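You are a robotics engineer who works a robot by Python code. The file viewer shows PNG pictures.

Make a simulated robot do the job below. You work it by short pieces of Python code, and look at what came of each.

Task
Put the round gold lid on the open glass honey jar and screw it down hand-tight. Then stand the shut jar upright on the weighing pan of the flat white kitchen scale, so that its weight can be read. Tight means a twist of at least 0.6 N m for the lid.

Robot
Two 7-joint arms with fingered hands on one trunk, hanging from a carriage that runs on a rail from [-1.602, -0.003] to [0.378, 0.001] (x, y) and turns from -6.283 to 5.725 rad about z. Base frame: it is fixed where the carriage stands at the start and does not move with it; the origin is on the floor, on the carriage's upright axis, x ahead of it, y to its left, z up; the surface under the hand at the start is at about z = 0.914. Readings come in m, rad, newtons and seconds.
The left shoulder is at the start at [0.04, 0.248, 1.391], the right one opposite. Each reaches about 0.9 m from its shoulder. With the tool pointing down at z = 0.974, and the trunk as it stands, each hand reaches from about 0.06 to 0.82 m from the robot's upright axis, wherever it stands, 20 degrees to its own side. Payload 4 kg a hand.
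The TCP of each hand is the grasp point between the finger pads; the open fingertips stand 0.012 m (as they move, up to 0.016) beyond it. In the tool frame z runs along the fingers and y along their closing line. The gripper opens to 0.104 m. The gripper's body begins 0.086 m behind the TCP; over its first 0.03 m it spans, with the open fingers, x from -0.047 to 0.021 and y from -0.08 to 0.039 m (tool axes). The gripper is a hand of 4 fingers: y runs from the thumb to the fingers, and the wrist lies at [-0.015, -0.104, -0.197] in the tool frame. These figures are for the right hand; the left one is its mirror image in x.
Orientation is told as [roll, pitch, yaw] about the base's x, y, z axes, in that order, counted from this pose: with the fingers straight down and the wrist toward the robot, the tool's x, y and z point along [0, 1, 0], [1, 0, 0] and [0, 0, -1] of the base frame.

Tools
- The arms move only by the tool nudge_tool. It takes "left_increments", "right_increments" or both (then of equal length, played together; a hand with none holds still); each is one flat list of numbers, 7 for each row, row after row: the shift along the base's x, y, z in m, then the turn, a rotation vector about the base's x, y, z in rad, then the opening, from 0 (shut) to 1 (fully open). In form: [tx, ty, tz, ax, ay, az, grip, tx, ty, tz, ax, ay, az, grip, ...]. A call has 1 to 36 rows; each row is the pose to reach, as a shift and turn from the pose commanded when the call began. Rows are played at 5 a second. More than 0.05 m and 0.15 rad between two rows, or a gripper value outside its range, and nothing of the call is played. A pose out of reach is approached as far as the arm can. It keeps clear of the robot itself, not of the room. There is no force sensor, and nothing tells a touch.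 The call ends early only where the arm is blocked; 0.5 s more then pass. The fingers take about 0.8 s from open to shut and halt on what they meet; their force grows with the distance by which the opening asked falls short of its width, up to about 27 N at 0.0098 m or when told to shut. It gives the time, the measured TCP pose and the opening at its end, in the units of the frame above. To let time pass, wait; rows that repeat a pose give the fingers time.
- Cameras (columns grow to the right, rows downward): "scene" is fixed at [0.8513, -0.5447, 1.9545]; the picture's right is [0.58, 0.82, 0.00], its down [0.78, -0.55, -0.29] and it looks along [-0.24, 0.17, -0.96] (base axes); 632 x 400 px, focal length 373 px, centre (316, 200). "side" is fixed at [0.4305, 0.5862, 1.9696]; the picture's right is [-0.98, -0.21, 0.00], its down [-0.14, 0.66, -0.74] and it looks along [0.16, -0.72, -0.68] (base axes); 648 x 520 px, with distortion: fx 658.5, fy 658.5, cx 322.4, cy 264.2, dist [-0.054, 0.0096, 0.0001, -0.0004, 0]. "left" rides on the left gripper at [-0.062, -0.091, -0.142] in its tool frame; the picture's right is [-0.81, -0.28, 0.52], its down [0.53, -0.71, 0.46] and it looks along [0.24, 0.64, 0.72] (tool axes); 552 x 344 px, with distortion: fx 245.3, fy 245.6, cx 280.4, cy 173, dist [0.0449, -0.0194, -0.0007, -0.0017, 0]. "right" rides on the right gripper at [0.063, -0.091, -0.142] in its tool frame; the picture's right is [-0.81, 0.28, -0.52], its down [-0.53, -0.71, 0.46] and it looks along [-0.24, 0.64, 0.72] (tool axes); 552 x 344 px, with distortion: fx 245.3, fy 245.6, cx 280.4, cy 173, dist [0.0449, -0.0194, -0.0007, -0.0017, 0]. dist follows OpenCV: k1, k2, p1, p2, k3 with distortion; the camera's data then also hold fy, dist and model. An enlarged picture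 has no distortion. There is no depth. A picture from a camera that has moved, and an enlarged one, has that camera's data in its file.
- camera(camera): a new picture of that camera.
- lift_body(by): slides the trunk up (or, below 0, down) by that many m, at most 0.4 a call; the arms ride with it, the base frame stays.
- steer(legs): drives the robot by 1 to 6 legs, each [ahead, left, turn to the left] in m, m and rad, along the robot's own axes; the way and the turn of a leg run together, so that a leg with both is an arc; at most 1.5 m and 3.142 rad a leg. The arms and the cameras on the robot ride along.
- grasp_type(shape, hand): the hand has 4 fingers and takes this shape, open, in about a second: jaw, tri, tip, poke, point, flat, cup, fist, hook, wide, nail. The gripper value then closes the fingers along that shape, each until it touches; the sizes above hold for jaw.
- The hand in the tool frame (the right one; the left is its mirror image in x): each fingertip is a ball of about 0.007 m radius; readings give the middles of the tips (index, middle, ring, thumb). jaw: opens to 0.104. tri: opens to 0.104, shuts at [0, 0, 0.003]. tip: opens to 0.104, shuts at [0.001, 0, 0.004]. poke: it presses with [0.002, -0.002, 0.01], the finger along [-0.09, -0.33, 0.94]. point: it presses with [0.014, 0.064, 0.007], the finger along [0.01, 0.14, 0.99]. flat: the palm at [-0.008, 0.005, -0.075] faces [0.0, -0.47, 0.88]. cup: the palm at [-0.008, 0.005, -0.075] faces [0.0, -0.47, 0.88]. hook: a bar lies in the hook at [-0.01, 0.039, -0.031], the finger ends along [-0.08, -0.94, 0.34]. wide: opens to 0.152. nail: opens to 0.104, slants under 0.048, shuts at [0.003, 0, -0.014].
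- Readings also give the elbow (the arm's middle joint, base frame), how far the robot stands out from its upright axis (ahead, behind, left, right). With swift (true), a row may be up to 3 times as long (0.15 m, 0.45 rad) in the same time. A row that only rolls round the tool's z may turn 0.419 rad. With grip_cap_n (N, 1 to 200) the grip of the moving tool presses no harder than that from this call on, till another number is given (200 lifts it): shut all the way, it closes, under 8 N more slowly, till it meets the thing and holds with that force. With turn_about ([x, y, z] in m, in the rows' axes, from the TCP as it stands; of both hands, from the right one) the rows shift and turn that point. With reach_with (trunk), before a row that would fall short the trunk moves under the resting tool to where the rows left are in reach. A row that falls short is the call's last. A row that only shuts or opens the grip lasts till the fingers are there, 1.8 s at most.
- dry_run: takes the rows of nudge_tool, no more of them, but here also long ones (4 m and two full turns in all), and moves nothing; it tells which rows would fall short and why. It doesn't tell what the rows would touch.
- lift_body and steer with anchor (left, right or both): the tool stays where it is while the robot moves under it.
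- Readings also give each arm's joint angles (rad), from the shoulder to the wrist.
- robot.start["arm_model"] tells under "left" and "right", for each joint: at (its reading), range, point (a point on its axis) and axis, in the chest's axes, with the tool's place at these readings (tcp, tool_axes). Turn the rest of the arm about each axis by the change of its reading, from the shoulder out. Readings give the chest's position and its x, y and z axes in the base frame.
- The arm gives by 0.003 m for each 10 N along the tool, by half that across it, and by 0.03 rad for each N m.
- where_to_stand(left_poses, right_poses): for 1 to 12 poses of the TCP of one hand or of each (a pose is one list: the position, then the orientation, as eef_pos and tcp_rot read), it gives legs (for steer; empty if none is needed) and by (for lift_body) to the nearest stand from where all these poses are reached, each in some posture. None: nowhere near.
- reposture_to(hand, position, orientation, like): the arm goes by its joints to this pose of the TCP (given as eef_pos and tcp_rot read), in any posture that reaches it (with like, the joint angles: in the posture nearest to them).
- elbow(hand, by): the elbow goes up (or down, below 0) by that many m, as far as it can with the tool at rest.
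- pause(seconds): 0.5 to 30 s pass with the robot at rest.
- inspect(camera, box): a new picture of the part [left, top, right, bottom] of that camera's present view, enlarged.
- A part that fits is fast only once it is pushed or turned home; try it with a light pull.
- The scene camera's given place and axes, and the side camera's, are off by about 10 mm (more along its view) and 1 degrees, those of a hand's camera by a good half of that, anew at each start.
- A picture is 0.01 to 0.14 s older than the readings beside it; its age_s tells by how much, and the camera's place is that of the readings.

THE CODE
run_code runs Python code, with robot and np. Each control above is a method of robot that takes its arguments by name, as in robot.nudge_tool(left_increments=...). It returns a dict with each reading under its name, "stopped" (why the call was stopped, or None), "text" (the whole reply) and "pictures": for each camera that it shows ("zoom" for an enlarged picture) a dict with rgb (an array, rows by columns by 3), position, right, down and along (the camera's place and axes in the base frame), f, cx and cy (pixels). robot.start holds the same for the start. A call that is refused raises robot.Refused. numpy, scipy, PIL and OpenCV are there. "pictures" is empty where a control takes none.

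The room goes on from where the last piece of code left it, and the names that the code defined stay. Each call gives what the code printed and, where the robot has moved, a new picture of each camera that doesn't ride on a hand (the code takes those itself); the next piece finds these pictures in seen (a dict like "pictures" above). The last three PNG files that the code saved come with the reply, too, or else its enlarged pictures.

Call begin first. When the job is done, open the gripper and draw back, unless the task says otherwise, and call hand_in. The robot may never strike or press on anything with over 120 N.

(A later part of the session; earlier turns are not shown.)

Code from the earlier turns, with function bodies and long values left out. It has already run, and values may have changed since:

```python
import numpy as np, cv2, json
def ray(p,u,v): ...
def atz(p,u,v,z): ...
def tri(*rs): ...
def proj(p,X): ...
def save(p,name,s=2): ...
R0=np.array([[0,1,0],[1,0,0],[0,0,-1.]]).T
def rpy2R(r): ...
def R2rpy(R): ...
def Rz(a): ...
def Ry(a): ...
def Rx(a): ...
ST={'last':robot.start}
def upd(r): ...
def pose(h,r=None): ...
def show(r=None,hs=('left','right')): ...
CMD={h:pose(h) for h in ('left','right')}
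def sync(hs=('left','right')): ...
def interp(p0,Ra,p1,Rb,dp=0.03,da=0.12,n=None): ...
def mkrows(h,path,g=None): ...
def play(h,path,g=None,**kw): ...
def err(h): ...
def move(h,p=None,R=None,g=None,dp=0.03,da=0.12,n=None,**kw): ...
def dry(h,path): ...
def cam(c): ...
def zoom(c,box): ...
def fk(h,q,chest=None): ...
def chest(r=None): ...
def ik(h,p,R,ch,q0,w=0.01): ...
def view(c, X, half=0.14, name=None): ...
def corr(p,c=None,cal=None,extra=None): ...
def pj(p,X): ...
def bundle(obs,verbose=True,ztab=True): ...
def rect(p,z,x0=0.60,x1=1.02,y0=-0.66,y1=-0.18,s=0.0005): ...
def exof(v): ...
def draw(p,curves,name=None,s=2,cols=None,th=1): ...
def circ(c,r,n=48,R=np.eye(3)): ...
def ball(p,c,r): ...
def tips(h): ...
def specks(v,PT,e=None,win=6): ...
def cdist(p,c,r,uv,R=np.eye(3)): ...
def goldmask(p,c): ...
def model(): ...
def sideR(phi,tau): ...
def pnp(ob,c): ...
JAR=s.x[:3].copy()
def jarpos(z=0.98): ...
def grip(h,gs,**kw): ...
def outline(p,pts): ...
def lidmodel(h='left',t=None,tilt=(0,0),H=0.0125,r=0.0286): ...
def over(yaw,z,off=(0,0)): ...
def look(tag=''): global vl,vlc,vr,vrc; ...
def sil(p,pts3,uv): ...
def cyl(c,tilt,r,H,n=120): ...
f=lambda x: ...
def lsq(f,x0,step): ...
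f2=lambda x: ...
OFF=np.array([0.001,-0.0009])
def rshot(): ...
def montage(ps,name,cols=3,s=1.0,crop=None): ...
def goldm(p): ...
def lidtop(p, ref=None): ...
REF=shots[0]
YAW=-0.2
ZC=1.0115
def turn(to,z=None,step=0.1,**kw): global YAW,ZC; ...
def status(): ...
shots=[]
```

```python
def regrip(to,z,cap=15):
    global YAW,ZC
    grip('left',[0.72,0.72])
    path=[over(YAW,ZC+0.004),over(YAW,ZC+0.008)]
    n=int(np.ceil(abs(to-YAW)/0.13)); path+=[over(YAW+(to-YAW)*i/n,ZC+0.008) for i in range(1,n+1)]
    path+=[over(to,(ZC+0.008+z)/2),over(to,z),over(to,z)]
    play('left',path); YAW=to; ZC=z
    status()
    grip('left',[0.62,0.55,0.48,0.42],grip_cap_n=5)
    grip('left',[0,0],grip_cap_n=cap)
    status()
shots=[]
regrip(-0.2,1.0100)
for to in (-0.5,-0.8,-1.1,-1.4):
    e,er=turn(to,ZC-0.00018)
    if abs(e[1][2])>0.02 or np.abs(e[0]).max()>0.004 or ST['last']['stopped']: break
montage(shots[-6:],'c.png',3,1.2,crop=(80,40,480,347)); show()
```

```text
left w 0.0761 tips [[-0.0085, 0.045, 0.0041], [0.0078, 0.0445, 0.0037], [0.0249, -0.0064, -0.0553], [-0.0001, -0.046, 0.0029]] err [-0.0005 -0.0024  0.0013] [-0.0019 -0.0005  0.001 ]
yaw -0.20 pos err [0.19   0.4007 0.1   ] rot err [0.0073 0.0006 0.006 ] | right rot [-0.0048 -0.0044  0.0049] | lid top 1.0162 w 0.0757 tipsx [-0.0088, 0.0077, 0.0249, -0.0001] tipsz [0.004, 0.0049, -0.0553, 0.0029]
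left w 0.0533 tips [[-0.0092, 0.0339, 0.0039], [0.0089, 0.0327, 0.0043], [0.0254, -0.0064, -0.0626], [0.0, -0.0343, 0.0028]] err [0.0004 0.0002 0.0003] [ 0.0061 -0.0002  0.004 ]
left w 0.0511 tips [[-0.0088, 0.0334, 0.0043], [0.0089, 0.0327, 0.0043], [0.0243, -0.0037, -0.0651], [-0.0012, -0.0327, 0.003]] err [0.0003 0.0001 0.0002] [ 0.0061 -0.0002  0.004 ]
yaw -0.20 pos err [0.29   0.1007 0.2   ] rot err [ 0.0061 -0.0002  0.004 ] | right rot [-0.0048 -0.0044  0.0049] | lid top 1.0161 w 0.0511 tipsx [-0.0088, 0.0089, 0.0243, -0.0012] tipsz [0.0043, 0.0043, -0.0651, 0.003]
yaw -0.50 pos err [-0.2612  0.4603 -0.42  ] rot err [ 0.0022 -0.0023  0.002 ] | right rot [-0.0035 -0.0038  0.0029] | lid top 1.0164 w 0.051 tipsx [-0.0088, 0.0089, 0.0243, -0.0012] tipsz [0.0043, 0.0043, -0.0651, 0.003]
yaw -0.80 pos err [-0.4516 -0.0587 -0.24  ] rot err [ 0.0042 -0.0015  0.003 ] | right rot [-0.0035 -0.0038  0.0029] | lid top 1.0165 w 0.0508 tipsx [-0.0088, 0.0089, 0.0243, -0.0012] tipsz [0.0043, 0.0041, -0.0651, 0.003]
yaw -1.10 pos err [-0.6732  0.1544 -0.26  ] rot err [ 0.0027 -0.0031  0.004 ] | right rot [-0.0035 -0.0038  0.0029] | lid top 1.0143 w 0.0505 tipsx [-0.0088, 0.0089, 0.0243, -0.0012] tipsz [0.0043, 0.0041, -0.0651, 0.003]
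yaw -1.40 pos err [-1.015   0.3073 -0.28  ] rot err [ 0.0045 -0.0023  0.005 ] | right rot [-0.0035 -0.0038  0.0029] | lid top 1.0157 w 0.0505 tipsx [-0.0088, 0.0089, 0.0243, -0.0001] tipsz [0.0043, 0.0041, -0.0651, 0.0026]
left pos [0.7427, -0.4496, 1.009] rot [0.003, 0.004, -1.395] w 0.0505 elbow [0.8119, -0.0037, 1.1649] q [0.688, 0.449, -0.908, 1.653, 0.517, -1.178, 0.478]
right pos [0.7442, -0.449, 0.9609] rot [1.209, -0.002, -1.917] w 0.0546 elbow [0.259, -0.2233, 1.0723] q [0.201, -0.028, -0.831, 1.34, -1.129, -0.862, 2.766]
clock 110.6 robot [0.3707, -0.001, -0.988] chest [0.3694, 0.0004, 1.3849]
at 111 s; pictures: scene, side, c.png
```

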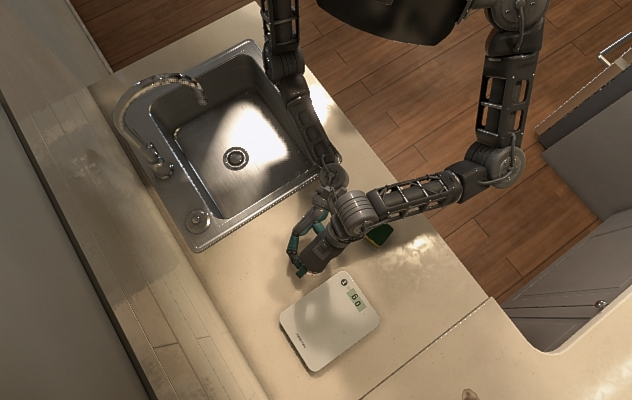

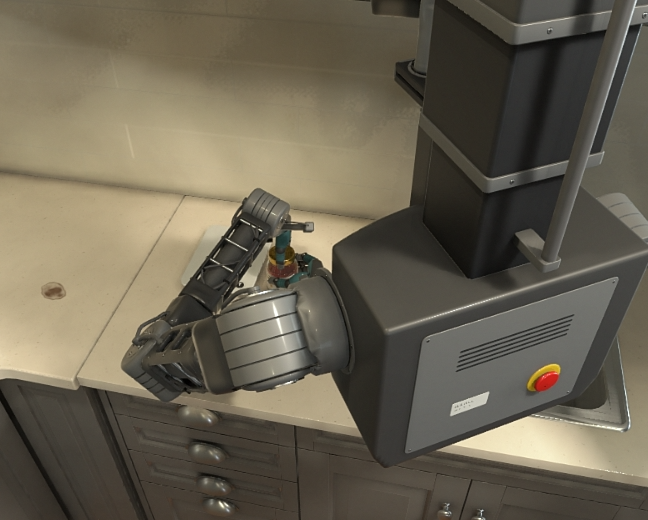

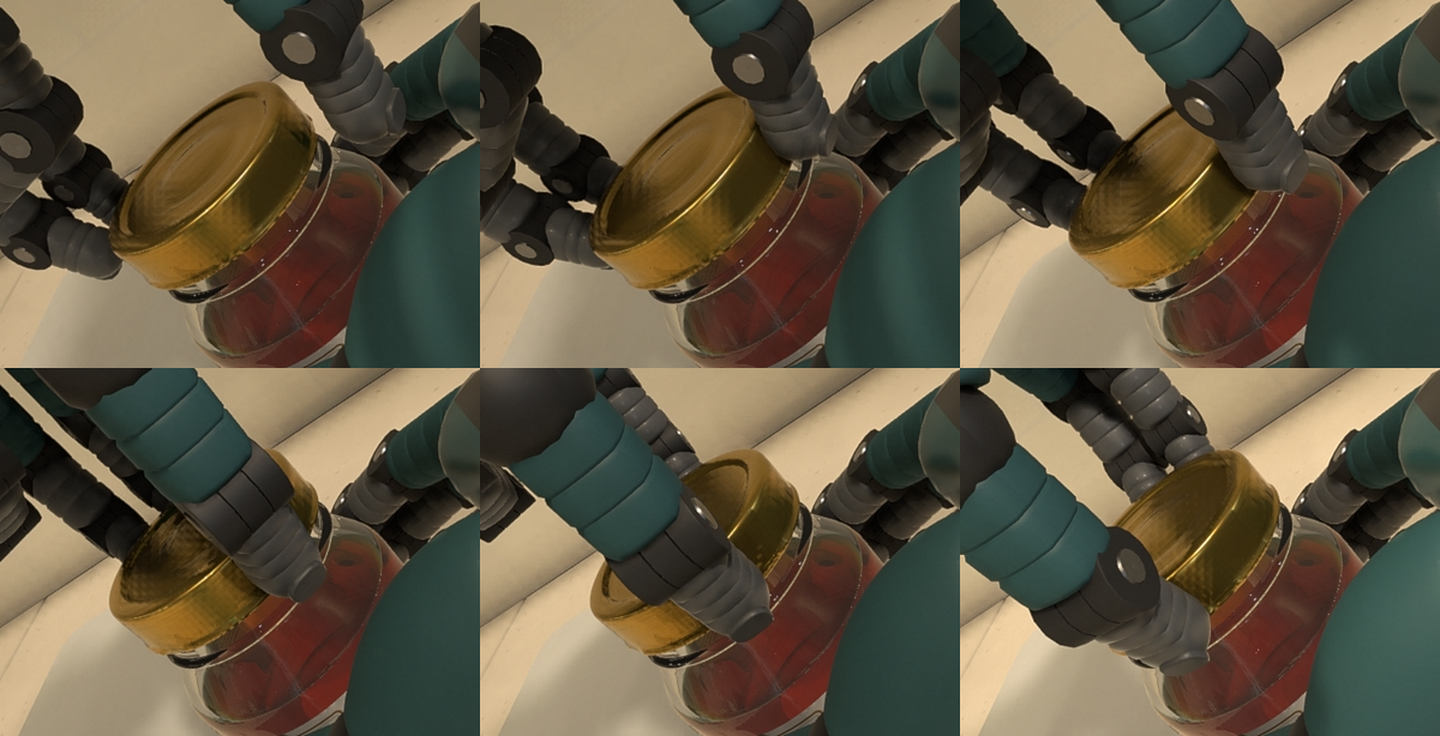

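```python
shots=[]
grip('left',[0,0],grip_cap_n=200); status()
for to in np.arange(-1.6,-2.95,-0.2):
    e,er=turn(float(to),ZC-0.0001)
    if abs(e[1][2])>0.015 or np.abs(e[0]).max()>0.004 or ST['last']['stopped']: break
montage(shots[-6:],'c.png',3,1.2,crop=(80,40,480,347)); show()
```

```text
left w 0.0459 tips [[-0.0086, 0.0317, 0.0045], [0.0089, 0.0329, 0.0041], [0.0243, -0.0037, -0.0651], [-0.0001, -0.0328, 0.0026]] err [-0.0009  0.0004 -0.0003] [ 0.0045 -0.0023  0.005 ]
yaw -1.40 pos err [-0.915   0.4073 -0.28  ] rot err [ 0.0045 -0.0023  0.005 ] | right rot [-0.0054 -0.0031  0.0029] | lid top 1.0151 w 0.0459 tipsx [-0.0086, 0.0089, 0.0243, -0.0001] tipsz [0.0045, 0.0041, -0.0651, 0.0026]
yaw -1.60 pos err [-0.5146  0.5002 -0.28  ] rot err [0.002  0.0009 0.006 ] | right rot [-0.0054 -0.0031  0.0029] | lid top 1.0151 w 0.0454 tipsx [-0.0086, 0.0102, 0.0243, -0.0007] tipsz [0.0045, 0.004, -0.0651, 0.0028]
yaw -1.80 pos err [0.0864 0.4131 0.32  ] rot err [-0.0026 -0.0025  0.007 ] | right rot [-0.0035 -0.0038  0.0009] | lid top 1.0149 w 0.0453 tipsx [-0.0086, 0.0102, 0.0243, -0.0018] tipsz [0.0045, 0.004, -0.0651, 0.0032]
yaw -2.00 pos err [-0.9081 -1.0546  0.52  ] rot err [0.0036 0.0006 0.013 ] | right rot [-0.0048 -0.0043 -0.0071] | lid top 1.0151 w 0.045 tipsx [-0.0086, 0.0087, 0.0243, -0.0042] tipsz [0.0045, 0.0039, -0.0651, 0.0028]
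yaw -2.20 pos err [-1.0943 -1.2042  0.62  ] rot err [ 0.0038 -0.0015  0.022 ] | right rot [-0.0045 -0.0034 -0.0181] | lid top 1.0152 w 0.045 tipsx [-0.0081, 0.0103, 0.0243, -0.0049] tipsz [0.0038, 0.0039, -0.0651, 0.0032]
left pos [0.743, -0.4512, 1.0095] rot [-0.001, 0.004, -2.178] w 0.045 elbow [0.8337, -0.0233, 1.1962] q [0.831, 0.471, -0.948, 1.41, 1.222, -1.094, -0.557]
right pos [0.742, -0.4502, 0.9614] rot [1.209, -0.003, -1.938] w 0.0544 elbow [0.2588, -0.2239, 1.0731] q [0.199, -0.037, -0.829, 1.335, -1.138, -0.881, 2.77]
clock 114.5 robot [0.3707, -0.001, -0.988] chest [0.3695, 0.0003, 1.385]
at 114 s; pictures: scene, side, c.png
```

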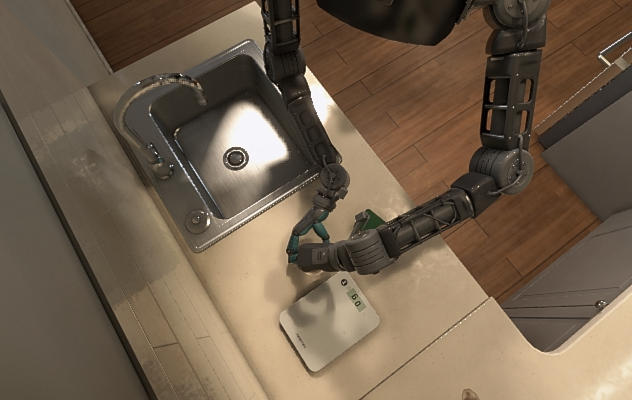

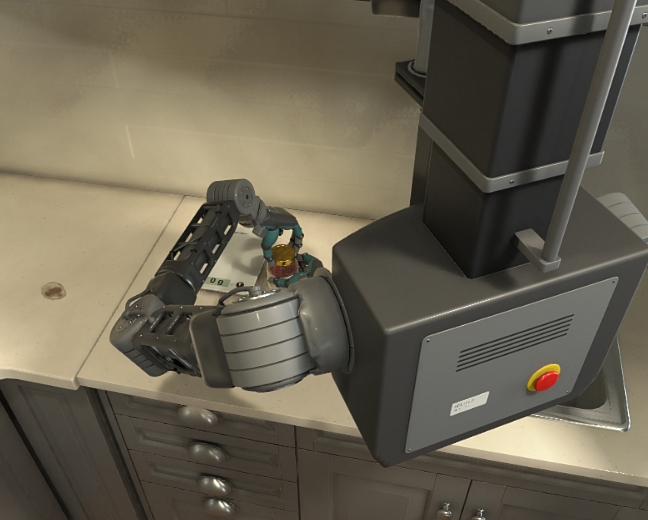

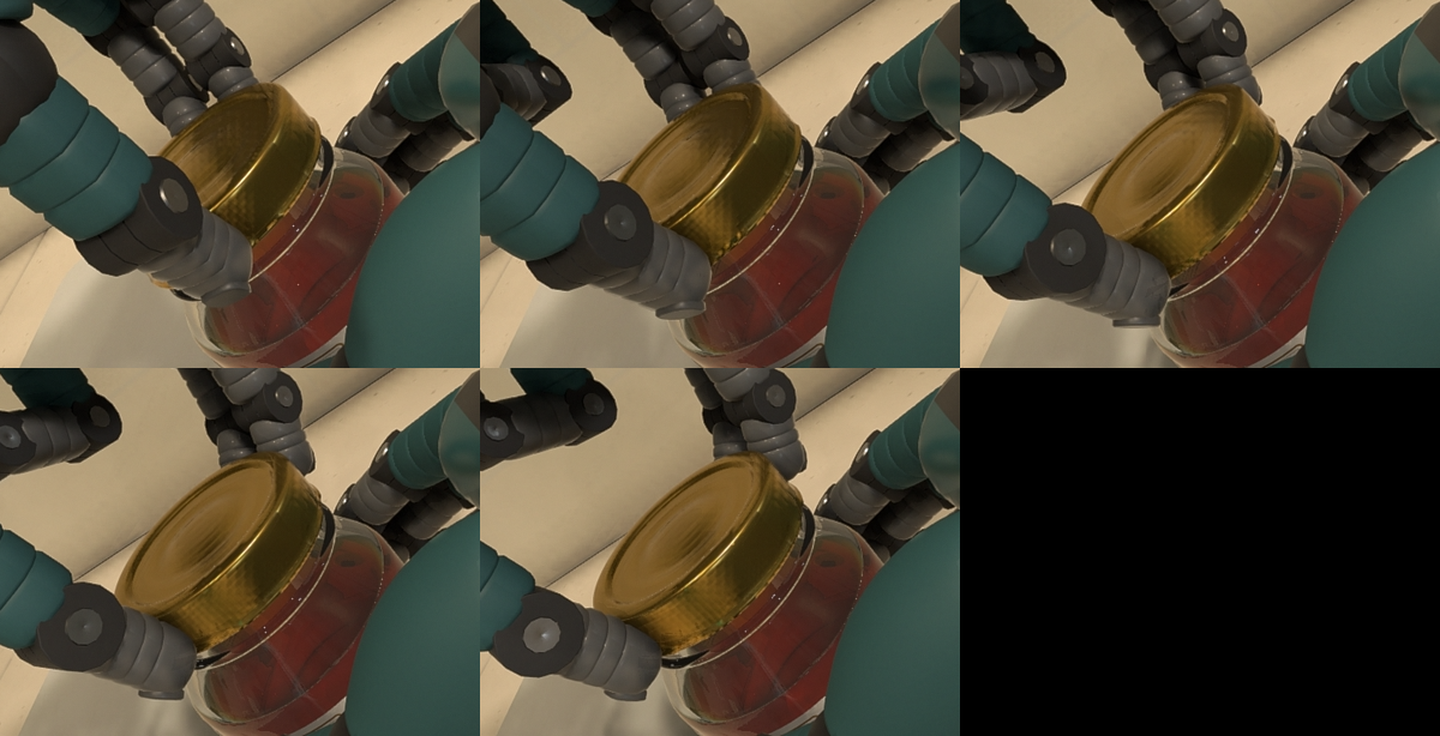

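```python
shots=[]
for to in np.arange(-2.28,-2.75,-0.08):
    e,er=turn(float(to),ZC,step=0.04)
    print('    right tips',ST['last']['right_fingertips'],ST['last']['right_width'],'left y',[t[1] for t in ST['last']['left_fingertips']])
    if e[1][2]>0.036 or er[1][2]<-0.036 or np.abs(e[0]).max()>0.005 or ST['last']['stopped']: break
montage(shots[-6:],'c.png',3,1.2,crop=(80,40,480,347)); show()
v=view('left',[JAR[0],JAR[1],1.0],0.06); save(v,'a.png')
```

```text
yaw -2.28 pos err [-0.8256 -1.4794  0.32  ] rot err [-0.0022  0.0005  0.025 ] | right rot [-0.0038 -0.0015 -0.0201] | lid top 1.0151 w 0.0448 tipsx [-0.0088, 0.0103, 0.0243, -0.0037] tipsz [0.0034, 0.0039, -0.0651, 0.0034]
    right tips [[0.0052, 0.0379, 0.0037], [-0.0108, 0.0378, 0.0039], [-0.0267, 0.0367, -0.0005], [0.0015, -0.0383, 0.0029]] 0.0544 left y [0.0332, 0.0317, -0.0037, -0.0327]
yaw -2.36 pos err [ 0.7451 -1.3522  0.42  ] rot err [ 0.0036 -0.0049  0.032 ] | right rot [-0.0008  0.0006 -0.0271] | lid top 1.0153 w 0.0448 tipsx [-0.0088, 0.0103, 0.0243, -0.0037] tipsz [0.0034, 0.0039, -0.0651, 0.0034]
    right tips [[0.0056, 0.0378, 0.0041], [-0.0108, 0.0378, 0.0039], [-0.0267, 0.0367, -0.0005], [0.0015, -0.0383, 0.0029]] 0.0536 left y [0.0332, 0.0317, -0.0037, -0.0327]
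yaw -2.44 pos err [ 0.4181 -1.3227  0.52  ] rot err [ 0.001  -0.0057  0.036 ] | right rot [-0.0008  0.0006 -0.0281] | lid top 1.0153 w 0.0448 tipsx [-0.0088, 0.0103, 0.0243, -0.0049] tipsz [0.0034, 0.0039, -0.0651, 0.0028]
    right tips [[0.0056, 0.0378, 0.0041], [-0.0108, 0.0378, 0.0039], [-0.0267, 0.0367, -0.0005], [0.0015, -0.0383, 0.0029]] 0.0535 left y [0.0332, 0.0317, -0.0037, -0.0324]
yaw -2.52 pos err [ 0.4935 -1.0912  0.42  ] rot err [-0.0008 -0.0056  0.033 ] | right rot [-0.0038 -0.0015 -0.0311] | lid top 1.0152 w 0.0448 tipsx [-0.0088, 0.0109, 0.0243, -0.0049] tipsz [0.0034, 0.0039, -0.0651, 0.0028]
    right tips [[0.0056, 0.0378, 0.0041], [-0.0108, 0.0378, 0.0039], [-0.0267, 0.0367, -0.0005], [0.0015, -0.0383, 0.0029]] 0.0536 left y [0.0332, 0.0317, -0.0037, -0.0324]
yaw -2.60 pos err [-1.2284  0.2422  1.12  ] rot err [ 0.0033 -0.0015  0.038 ] | right rot [-0.0038 -0.0015 -0.0331] | lid top 1.0152 w 0.0448 tipsx [-0.0088, 0.0109, 0.0243, -0.0049] tipsz [0.0034, 0.0039, -0.0651, 0.0028]
    right tips [[0.0056, 0.0378, 0.0041], [-0.0108, 0.0378, 0.0039], [-0.0267, 0.0367, -0.0005], [0.0015, -0.0383, 0.0029]] 0.0535 left y [0.0332, 0.0317, -0.0037, -0.0324]
left pos [0.743, -0.4499, 1.01] rot [-0.002, 0.003, -2.562] w 0.0448 elbow [0.8216, -0.0529, 1.2091] q [0.906, 0.384, -0.944, 1.204, 1.429, -1.272, -1.042]
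right pos [0.742, -0.4503, 0.9612] rot [1.207, -0.003, -1.953] w 0.0535 elbow [0.2604, -0.2216, 1.0729] q [0.199, -0.047, -0.827, 1.326, -1.147, -0.895, 2.775]
clock 118.6 robot [0.3707, -0.001, -0.988] chest [0.3694, 0.0004, 1.385]
at 119 s; pictures: scene, side, c.png, a.png
```

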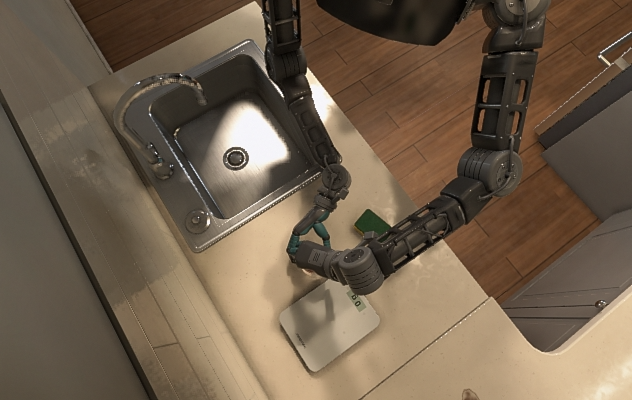

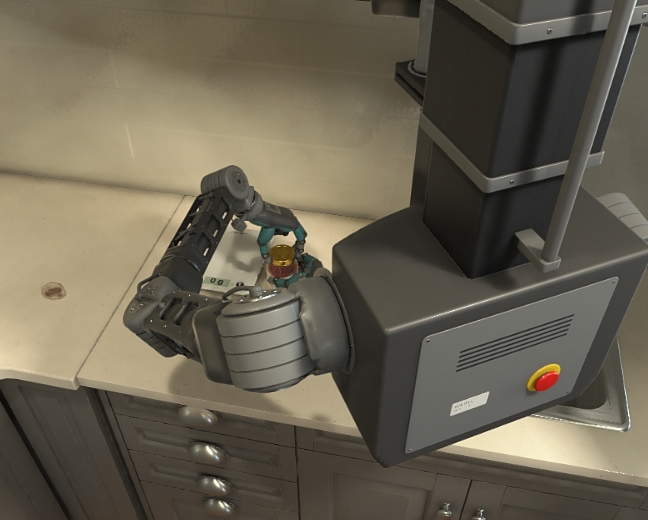

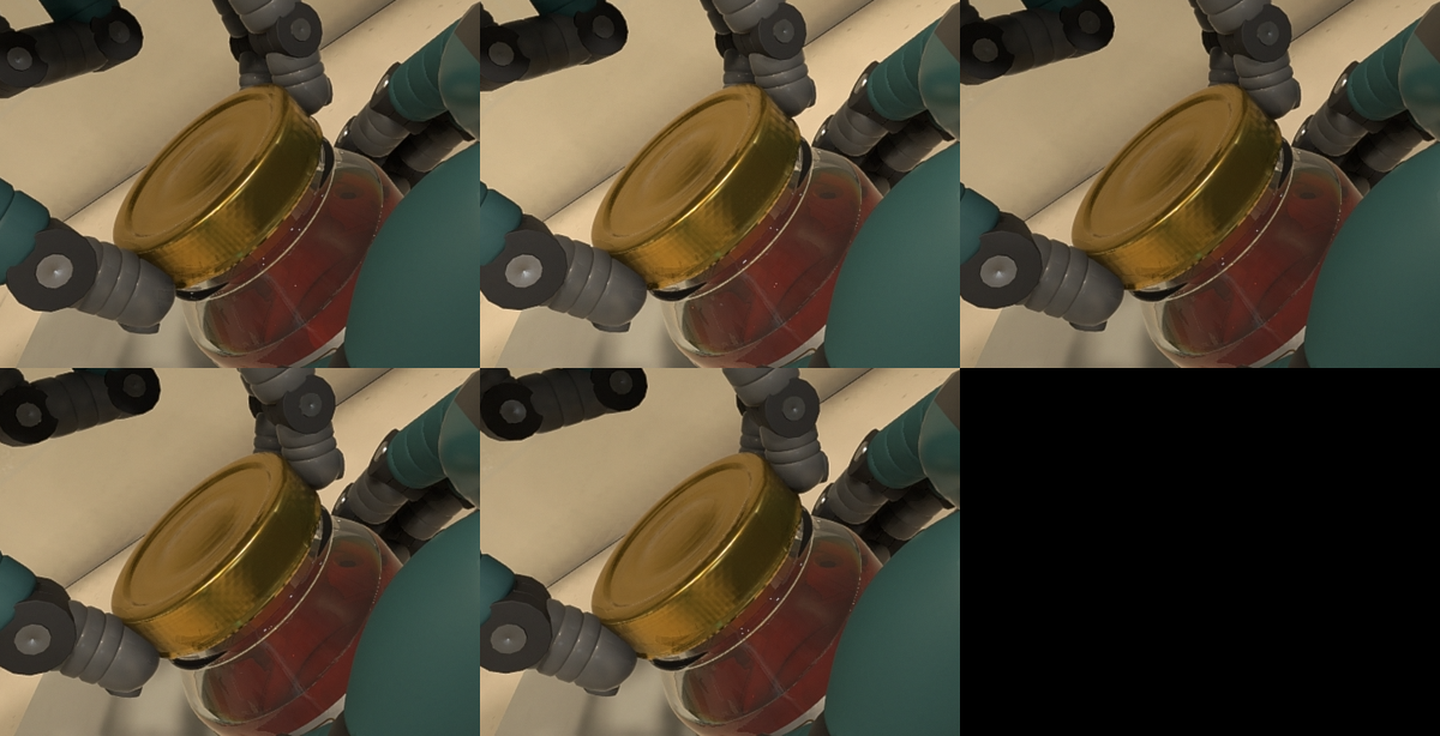

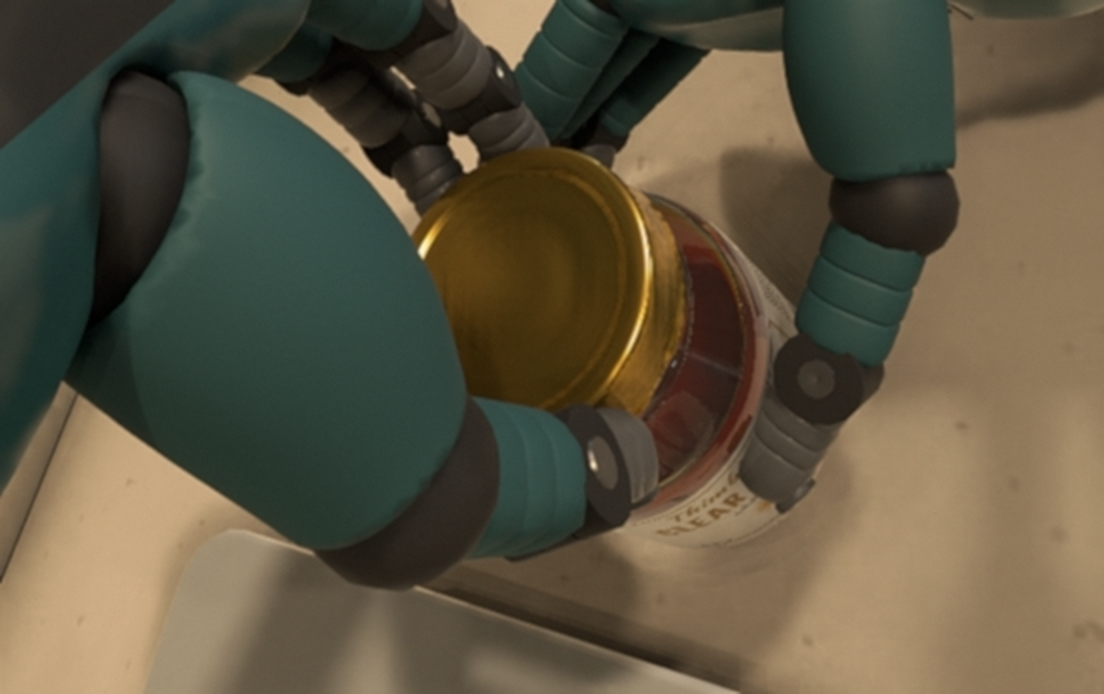

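```python
shots=[]
grip('left',[0.5,0.72,0.72]); status()
move('left',*over(YAW,1.05),dp=0.008)
move('left',[0.80,-0.38,1.12],Rz(-1.3)@R0,dp=0.02)
move('left',[0.90,-0.27,1.13],Rz(-1.1)@R0,dp=0.03,g=1.0)
status(); show()
save(shots[-1],'a.png')
v=view('left',[0.80,-0.46,0.95],0.12); save(v,'b.png')
```

```text
left w 0.0744 tips [[-0.0094, 0.045, 0.0041], [0.0094, 0.0451, 0.0037], [0.0252, -0.0066, -0.0554], [-0.0005, -0.0454, 0.0029]] err [-0.0017  0.0005  0.0012] [ 0.0029 -0.0029  0.002 ]
yaw -2.60 pos err [-1.7284  0.5422  1.22  ] rot err [ 0.0029 -0.0029  0.002 ] | right rot [ 0.0031 -0.0061  0.0059] | lid top 1.0143 w 0.0744 tipsx [-0.0094, 0.0094, 0.0252, -0.0005] tipsz [0.0041, 0.0037, -0.0554, 0.0029]
left -> [0.7447, -0.4509, 1.0493] [-0.001, 0.004, -2.598] w 0.0744 err [ 0.0005 -0.0008 -0.0007] [ 0.0029 -0.0029  0.002 ]
left -> [0.7989, -0.3801, 1.1194] [-0.004, -0.003, -1.297] w 0.0744 err [-0.0011 -0.0001 -0.0006] [-0.004  0.003  0.003]
left -> [0.8993, -0.2697, 1.1324] [-0.002, 0.001, -1.096] w 0.1028 err [-0.0007  0.0003  0.0024] [-0.      0.0022  0.004 ]
yaw -2.60 pos err [-0.7  0.3  2.4] rot err [-0.      0.0022  0.004 ] | right rot [-0.0066 -0.0037  0.0059] | lid top 1.0147 w 0.1028 tipsx [-0.0094, 0.009, 0.0252, 0.0] tipsz [0.0028, 0.0042, -0.0554, 0.002]
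left pos [0.8993, -0.2697, 1.1324] rot [-0.002, 0.001, -1.096] w 0.1028 elbow [0.8971, 0.1784, 1.276] q [0.583, 1.147, -0.628, 2.11, 0.873, -1.23, 0.682]
right pos [0.7437, -0.4495, 0.9609] rot [1.21, -0.005, -1.914] w 0.0535 elbow [0.254, -0.2211, 1.075] q [0.201, -0.026, -0.831, 1.339, -1.129, -0.86, 2.766]
clock 125.9 robot [0.3707, -0.0011, -0.988] chest [0.3702, 0.0004, 1.3868]
at 126 s; pictures: scene, side, a.png, b.png
```

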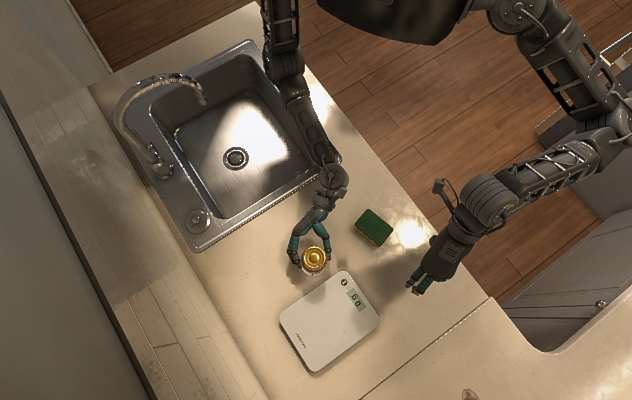

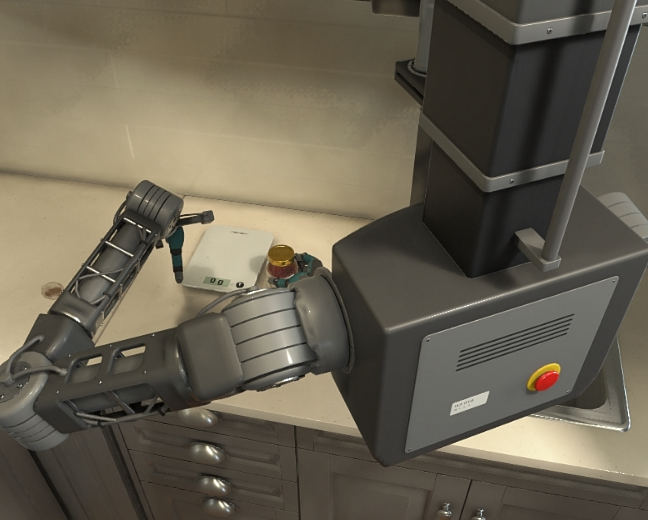

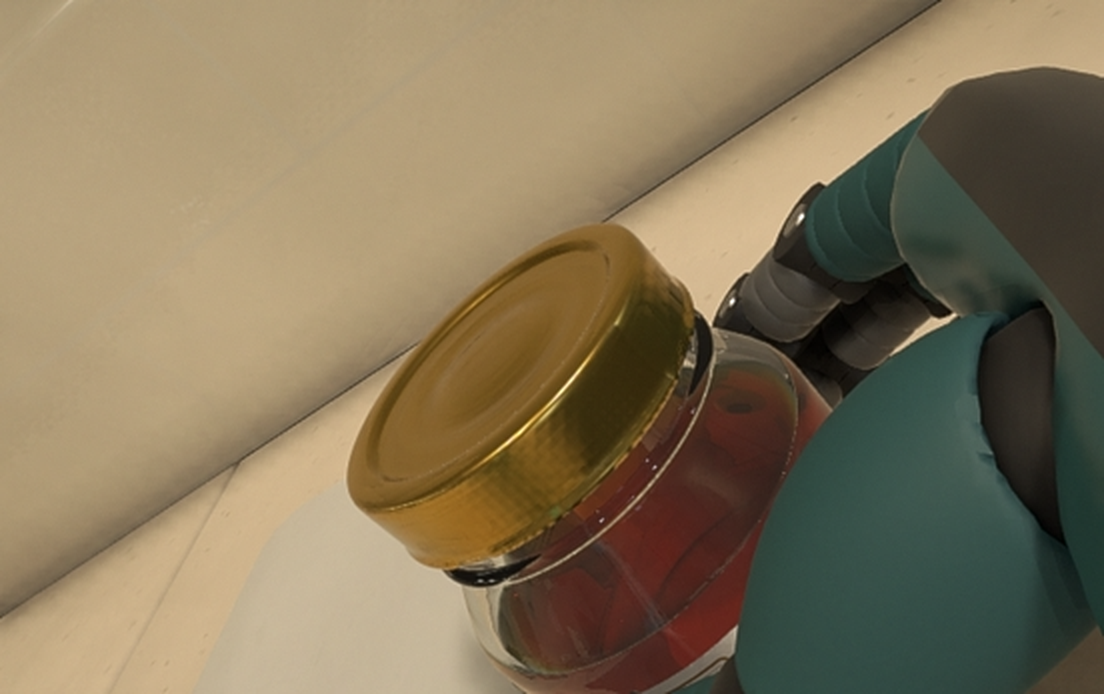

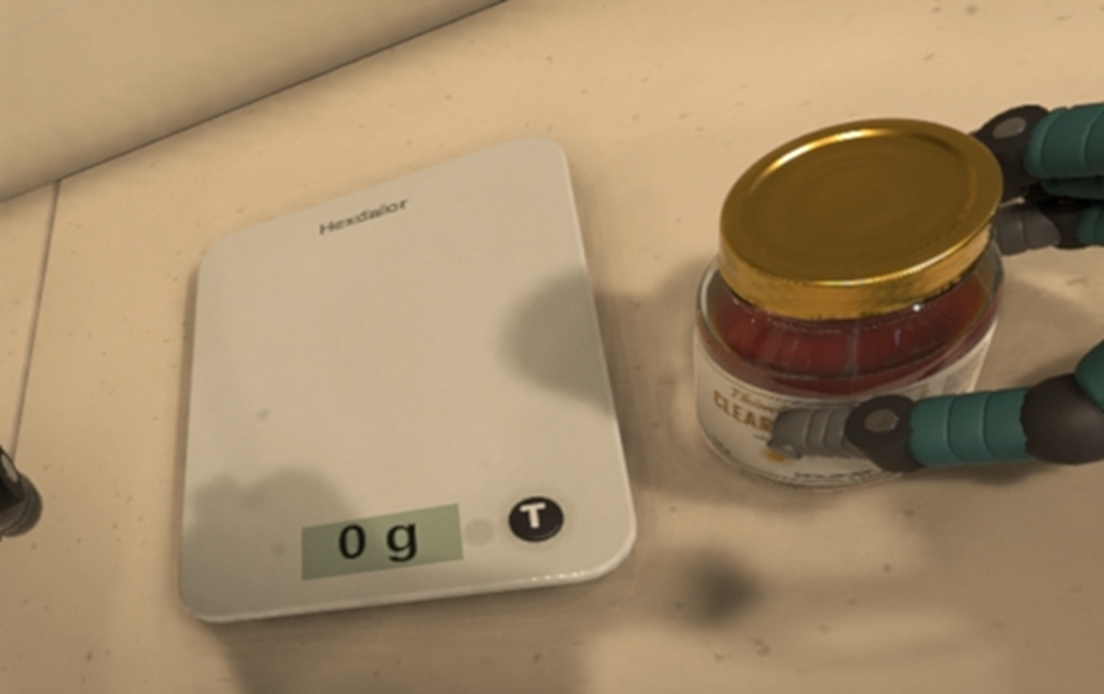

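```python
vc=corr(v)
for uv in [(187,450),(600,350),(370,190),(420,600),(365,216)]: print(uv,atz(vc,uv[0]/2,uv[1]/2,0.9326))
TGT=np.array([0.889,-0.508,0.961+0.0186])
p0,Ra=CMD['right']
for phi in (-20,-8):
    R=sideR(np.radians(phi),np.radians(21))
    up=np.array([0,0,0.045])
    print(phi,dry('right',[(p0+up,Ra),(TGT+np.array([0,0,0.026]),R),(TGT,R)]))
q=np.array(ST['last']['right_joint angles'])
for hd,cz in [(-0.988,1.30),(-0.7,1.385),(-0.7,1.33),(-0.55,1.36)]:
    ch=(np.array([0.370,0.0004,cz]),Rz(hd))
    for phi in (-20,-8):
        R=sideR(np.radians(phi),np.radians(21))
        out=[]
        for P_,R_ in ((p0+up,Ra),(TGT,R)):
            qq,e1,e2=ik('right',P_,R_,ch,q); pts=fk('right',qq,ch)[2]
            print(hd,cz,phi,qq,round(e1,4),round(e2,3),'elbow',pts[3])
```

```text
(187, 450) [ 0.9734 -0.4748  0.9326]
(600, 350) [ 0.8062 -0.4802  0.9326]
(370, 190) [ 0.8864 -0.6034  0.9326]
(420, 600) [ 0.8757 -0.3859  0.9326]
(365, 216) [ 0.8893 -0.5874  0.9326]
-20 right hand would fall short: row 2, 3 (row 2: the arm would meet the robot's body; short by 0.009 m and 0.0 rad; the last pose is in reach with the trunk moved by -0.15 m; with reach_with the robot looks for a place from which the rows are in reach)
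right fingertips at the last pose, as now bent (base frame): [[0.882, -0.544, 0.984], [0.876, -0.542, 0.968], [0.868, -0.539, 0.954], [0.905, -0.472, 0.978]]
-8 right hand would fall short: row 3 (row 3: the arm would meet the robot's body; short by 0.004 m and 0.0 rad; the last pose is in reach with the trunk moved by -0.1 m; with reach_with the robot looks for a place from which the rows are in reach)
right fingertips at the last pose, as now bent (base frame): [[0.89, -0.545, 0.984], [0.884, -0.544, 0.968], [0.875, -0.543, 0.954], [0.897, -0.469, 0.978]]
-0.988 1.3 -20 [ 0.2283 -0.0206 -0.8061  1.696  -0.8662 -1.0478  2.3638] 0.0 0.0 elbow [ 0.2606 -0.2322  0.9893]
-0.988 1.3 -20 [ 0.6583 -0.3615 -0.7236  0.8162 -1.0138 -0.8326  2.6944] 0.0 0.0 elbow [ 0.4063 -0.2625  1.0797]
-0.988 1.3 -8 [ 0.2283 -0.0206 -0.8061  1.696  -0.8662 -1.0478  2.3638] 0.0 0.0 elbow [ 0.2606 -0.2322  0.9893]
-0.988 1.3 -8 [ 0.6431 -0.2273 -0.7721  0.9565 -0.7771 -0.6483  2.5008] 0.0 0.0 elbow [ 0.3757 -0.2884  1.0641]
-0.7 1.385 -20 [ 0.0418  0.1553 -0.6341  1.7159 -1.0256 -1.0353  2.6298] 0.0 0.0 elbow [ 0.2492 -0.2645  1.0629]
-0.7 1.385 -20 [ 0.5113 -0.0813 -0.6503  0.9609 -1.0689 -0.8951  2.867 ] 0.0 0.0 elbow [ 0.4064 -0.2961  1.1162]
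-0.7 1.385 -8 [ 0.0418  0.1553 -0.6341  1.7159 -1.0256 -1.0353  2.6298] 0.0 0.0 elbow [ 0.2492 -0.2645  1.0629]
-0.7 1.385 -8 [ 0.4773  0.0407 -0.6696  1.0806 -0.937  -0.6852  2.7461] 0.0 0.0 elbow [ 0.375  -0.3207  1.1074]
-0.7 1.33 -20 [ 0.0565  0.1532 -0.6192  1.857  -0.9405 -1.1083  2.4741] 0.0 0.0 elbow [ 0.2532 -0.2675  1.0085]
-0.7 1.33 -20 [ 0.4845 -0.0652 -0.6086  1.1606 -0.9694 -0.9523  2.6628] 0.0 0.0 elbow [ 0.3976 -0.2968  1.0562]
-0.7 1.33 -8 [ 0.0565  0.1532 -0.6192  1.857  -0.9405 -1.1083  2.4741] 0.0 0.0 elbow [ 0.2532 -0.2675  1.0085]
-0.7 1.33 -8 [ 0.4761  0.0797 -0.66    1.2644 -0.7641 -0.7751  2.5467] 0.0 0.0 elbow [ 0.3666 -0.3304  1.0523]
-0.55 1.36 -20 [-0.0662  0.223  -0.5081  1.8937 -0.9976 -1.1128  2.5843] 0.0 0.0 elbow [ 0.2493 -0.2838  1.0392]
-0.55 1.36 -20 [ 0.3861  0.0652 -0.5346  1.2548 -0.9803 -0.9858  2.7262] 0.0 0.0 elbow [ 0.3967 -0.3135  1.0691]
-0.55 1.36 -8 [-0.0662  0.223  -0.5081  1.8937 -0.9976 -1.1128  2.5843] 0.0 0.0 elbow [ 0.2493 -0.2838  1.0392]
-0.55 1.36 -8 [ 0.364   0.2081 -0.5755  1.3491 -0.81   -0.8007  2.6391] 0.0 0.0 elbow [ 0.3658 -0.3476  1.0693]
at 126 s; pictures: scene, side
```

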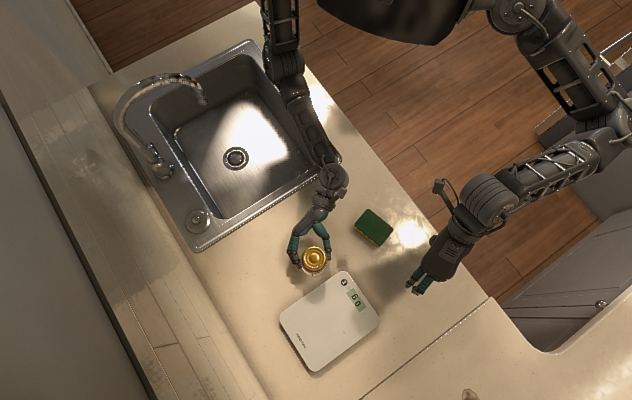

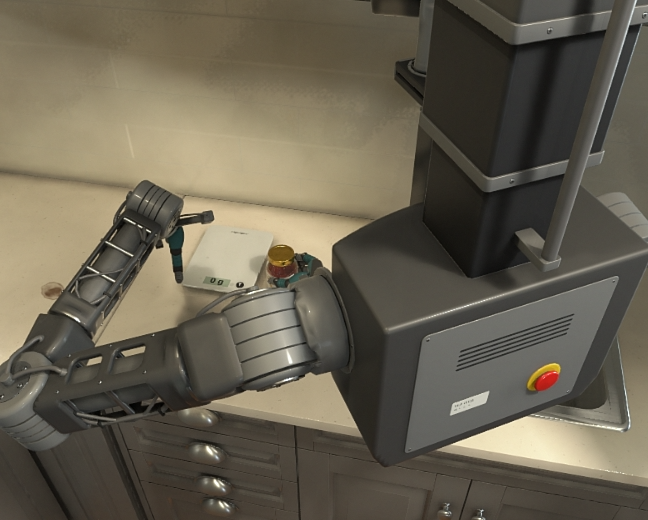

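```python
before=rshot()
p0,Ra=CMD['right']; PJ0=pose('right')
move('right',p0+np.array([0,0,0.045]),Ra,dp=0.005); print(ST['last']['right_fingertips'])
after=rshot()
montage([before,after],'a.png',2,1.3)
v=view('left',[0.77,-0.46,0.99],0.10); vc=corr(v)
dz=0.045
draw(vc,[circ([JAR[0],JAR[1],1.012+dz],0.0286),circ([JAR[0],JAR[1],0.917+dz],0.034)],'b.png')
```

```text
right -> [0.7424, -0.4486, 1.0048] [1.21, -0.002, -1.916] w 0.0535 err [-0.0013  0.0017 -0.0012] [-0.0038 -0.0047  0.0039]
[[0.0051, 0.038, 0.0042], [-0.012, 0.0376, 0.0043], [-0.0288, 0.0379, 0.0007], [-0.0012, -0.0386, 0.0035]]
at 128 s; pictures: scene, side, a.png, b.png
```

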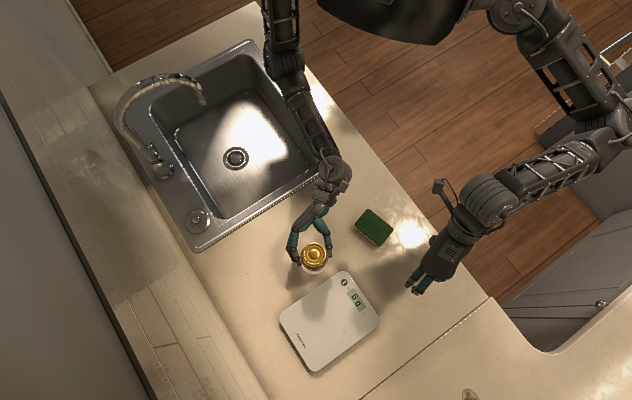

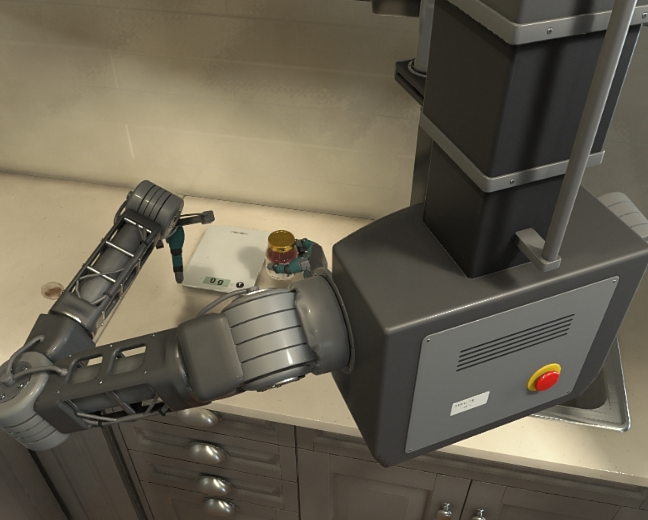

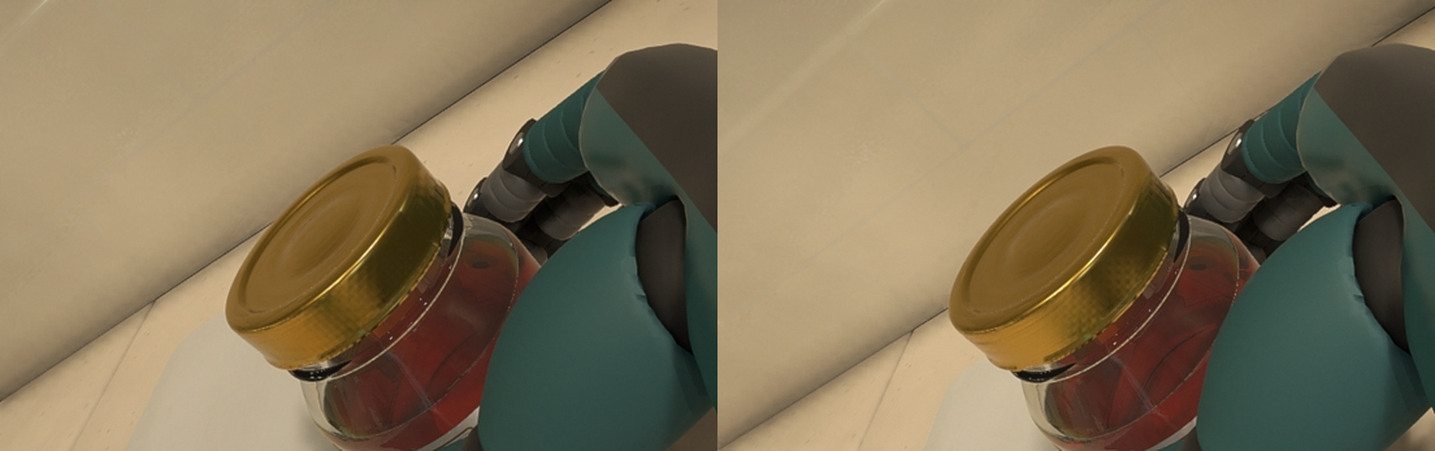

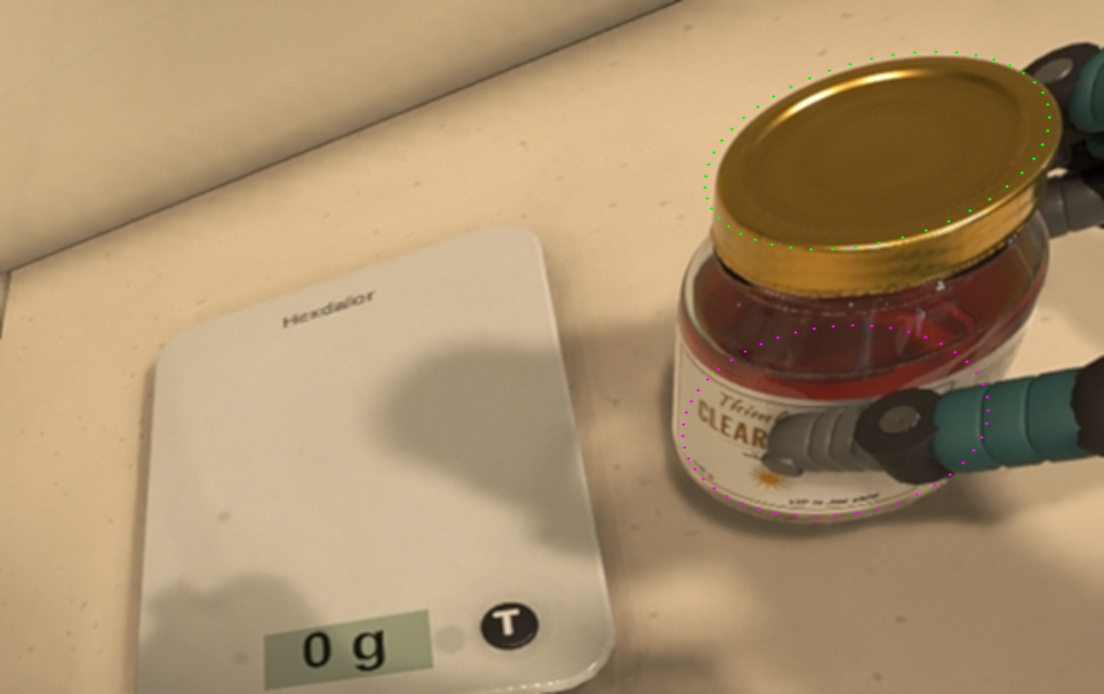

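```python
r=upd(robot.steer(legs=[[0,0,0.34]],anchor='both')); show()
r=upd(robot.lift_body(by=-0.025,anchor='both')); show()
pc,Rc=CMD['right']; print('err vs old cmd',err('right'),err('left'))
sync()
RP=sideR(np.radians(-12),np.radians(21))
hi=np.array([TGT[0],TGT[1],1.005])
p0,Ra=CMD['right']
print(dry('right',interp(p0,Ra,hi,RP)+[(TGT,RP)]))
montage([before,rshot()],'a.png',2,1.3)
```

```text
left pos [0.8997, -0.2739, 1.1304] rot [0.001, 0.001, -1.097] w 0.1028 elbow [0.8347, 0.1591, 1.2238] q [0.887, 0.593, -0.873, 1.789, 0.782, -1.33, 0.443]
right pos [0.7413, -0.4505, 1.0053] rot [1.206, 0.003, -1.921] w 0.0535 elbow [0.2451, -0.2757, 1.0654] q [0.009, 0.192, -0.606, 1.754, -1.023, -1.059, 2.651]
clock 131.5 robot [0.367, -0.0001, -0.65] chest [0.37, 0.0007, 1.3865]
left pos [0.8999, -0.2739, 1.1306] rot [0.001, 0.001, -1.097] w 0.1028 elbow [0.841, 0.1577, 1.2129] q [0.927, 0.588, -0.857, 1.798, 0.81, -1.375, 0.445]
right pos [0.7409, -0.4502, 1.0056] rot [1.204, 0.005, -1.921] w 0.0535 elbow [0.2442, -0.2735, 1.0391] q [0.01, 0.192, -0.597, 1.822, -0.984, -1.089, 2.58]
clock 132.7 robot [0.367, -0.0001, -0.65] chest [0.3699, 0.0015, 1.3632]
err vs old cmd (array([-0.0028,  0.0001, -0.0004]), array([ 0.0048, -0.0015, -0.0011])) (array([-0.0001, -0.0039,  0.0006]), array([ 0.0013, -0.0004,  0.003 ]))
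every row is in reach
right fingertips at the last pose, as now bent (base frame): [[0.886, -0.546, 0.983], [0.881, -0.545, 0.968], [0.872, -0.542, 0.954], [0.899, -0.471, 0.978]]
at 133 s; pictures: scene, side, a.png
```

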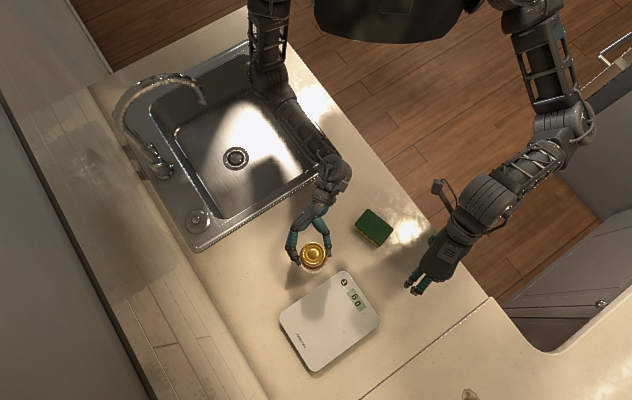

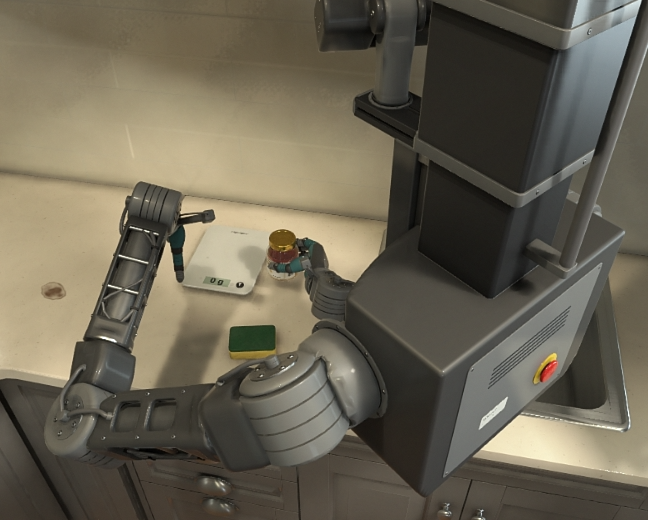

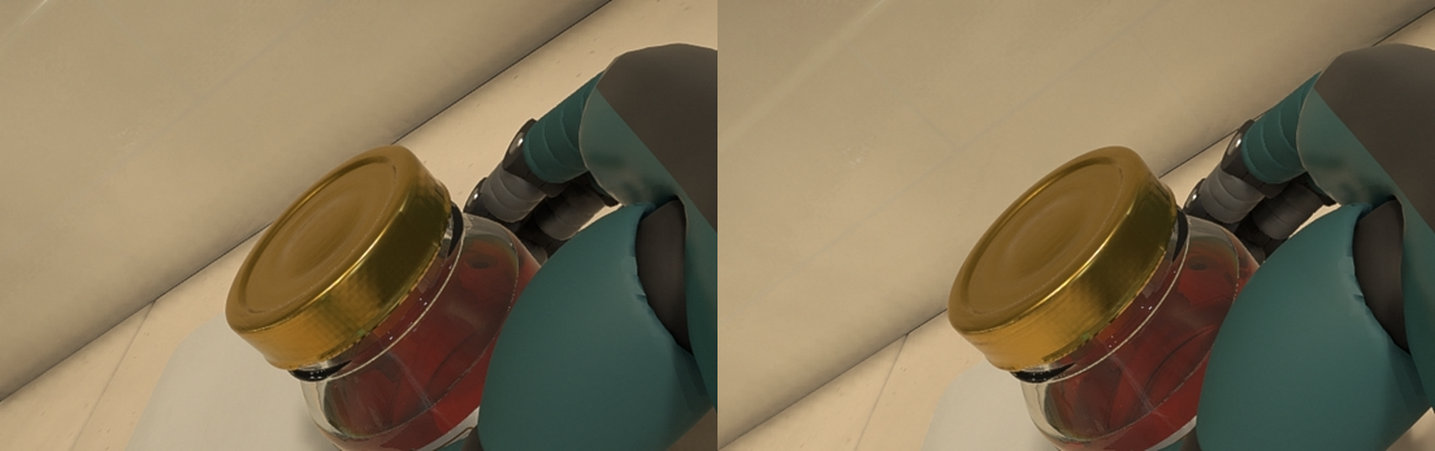

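```python
move('left',[0.96,-0.27,1.14],Rz(-1.35)@R0,dp=0.02)
RP=sideR(np.radians(-12),np.radians(22.5))
move('right',hi,RP,dp=0.012); show()
def jm(z0):
    p=pose('right')[0]; return [circ([p[0],p[1],p[2]+0.051],0.0286),circ([p[0],p[1],p[2]-0.044],0.034),circ([TGT[0],TGT[1],0.9326],0.034)]
v=view('left',[0.889,-0.48,0.98],0.09); vc=corr(v); draw(vc,jm(0),'a.png')
p=dict(zoom('side',[170,190,320,320])); p['cam']='side'; draw(corr(p),jm(0),'b.png',1.5)
p=dict(zoom('scene',[260,250,400,390])); p['cam']='scene'; draw(corr(p),jm(0),'c.png',1.5)
```

```text
left -> [0.959, -0.2691, 1.1385] [0.002, 0.0, -1.355] w 0.1028 err [-0.001   0.0009 -0.0015] [ 0.0004 -0.002  -0.005 ]
right -> [0.8897, -0.5086, 1.0055] [1.178, -0.004, -1.784] w 0.0535 err [ 0.0007 -0.0006  0.0005] [-0.0039  0.0009 -0.0038]
left pos [0.9588, -0.2686, 1.1382] rot [0.0, -0.002, -1.349] w 0.1028 elbow [0.848, 0.1563, 1.2255] q [0.99, 0.599, -0.803, 1.569, 1.068, -1.288, -0.012]
right pos [0.8897, -0.5086, 1.0055] rot [1.178, -0.004, -1.784] w 0.0535 elbow [0.3798, -0.3158, 1.0743] q [0.433, 0.049, -0.579, 1.283, -0.833, -0.853, 2.532]
clock 137.1 robot [0.367, -0.0001, -0.65] chest [0.3708, 0.0007, 1.3609]
at 137 s; pictures: scene, side, a.png, b.png, c.png
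```

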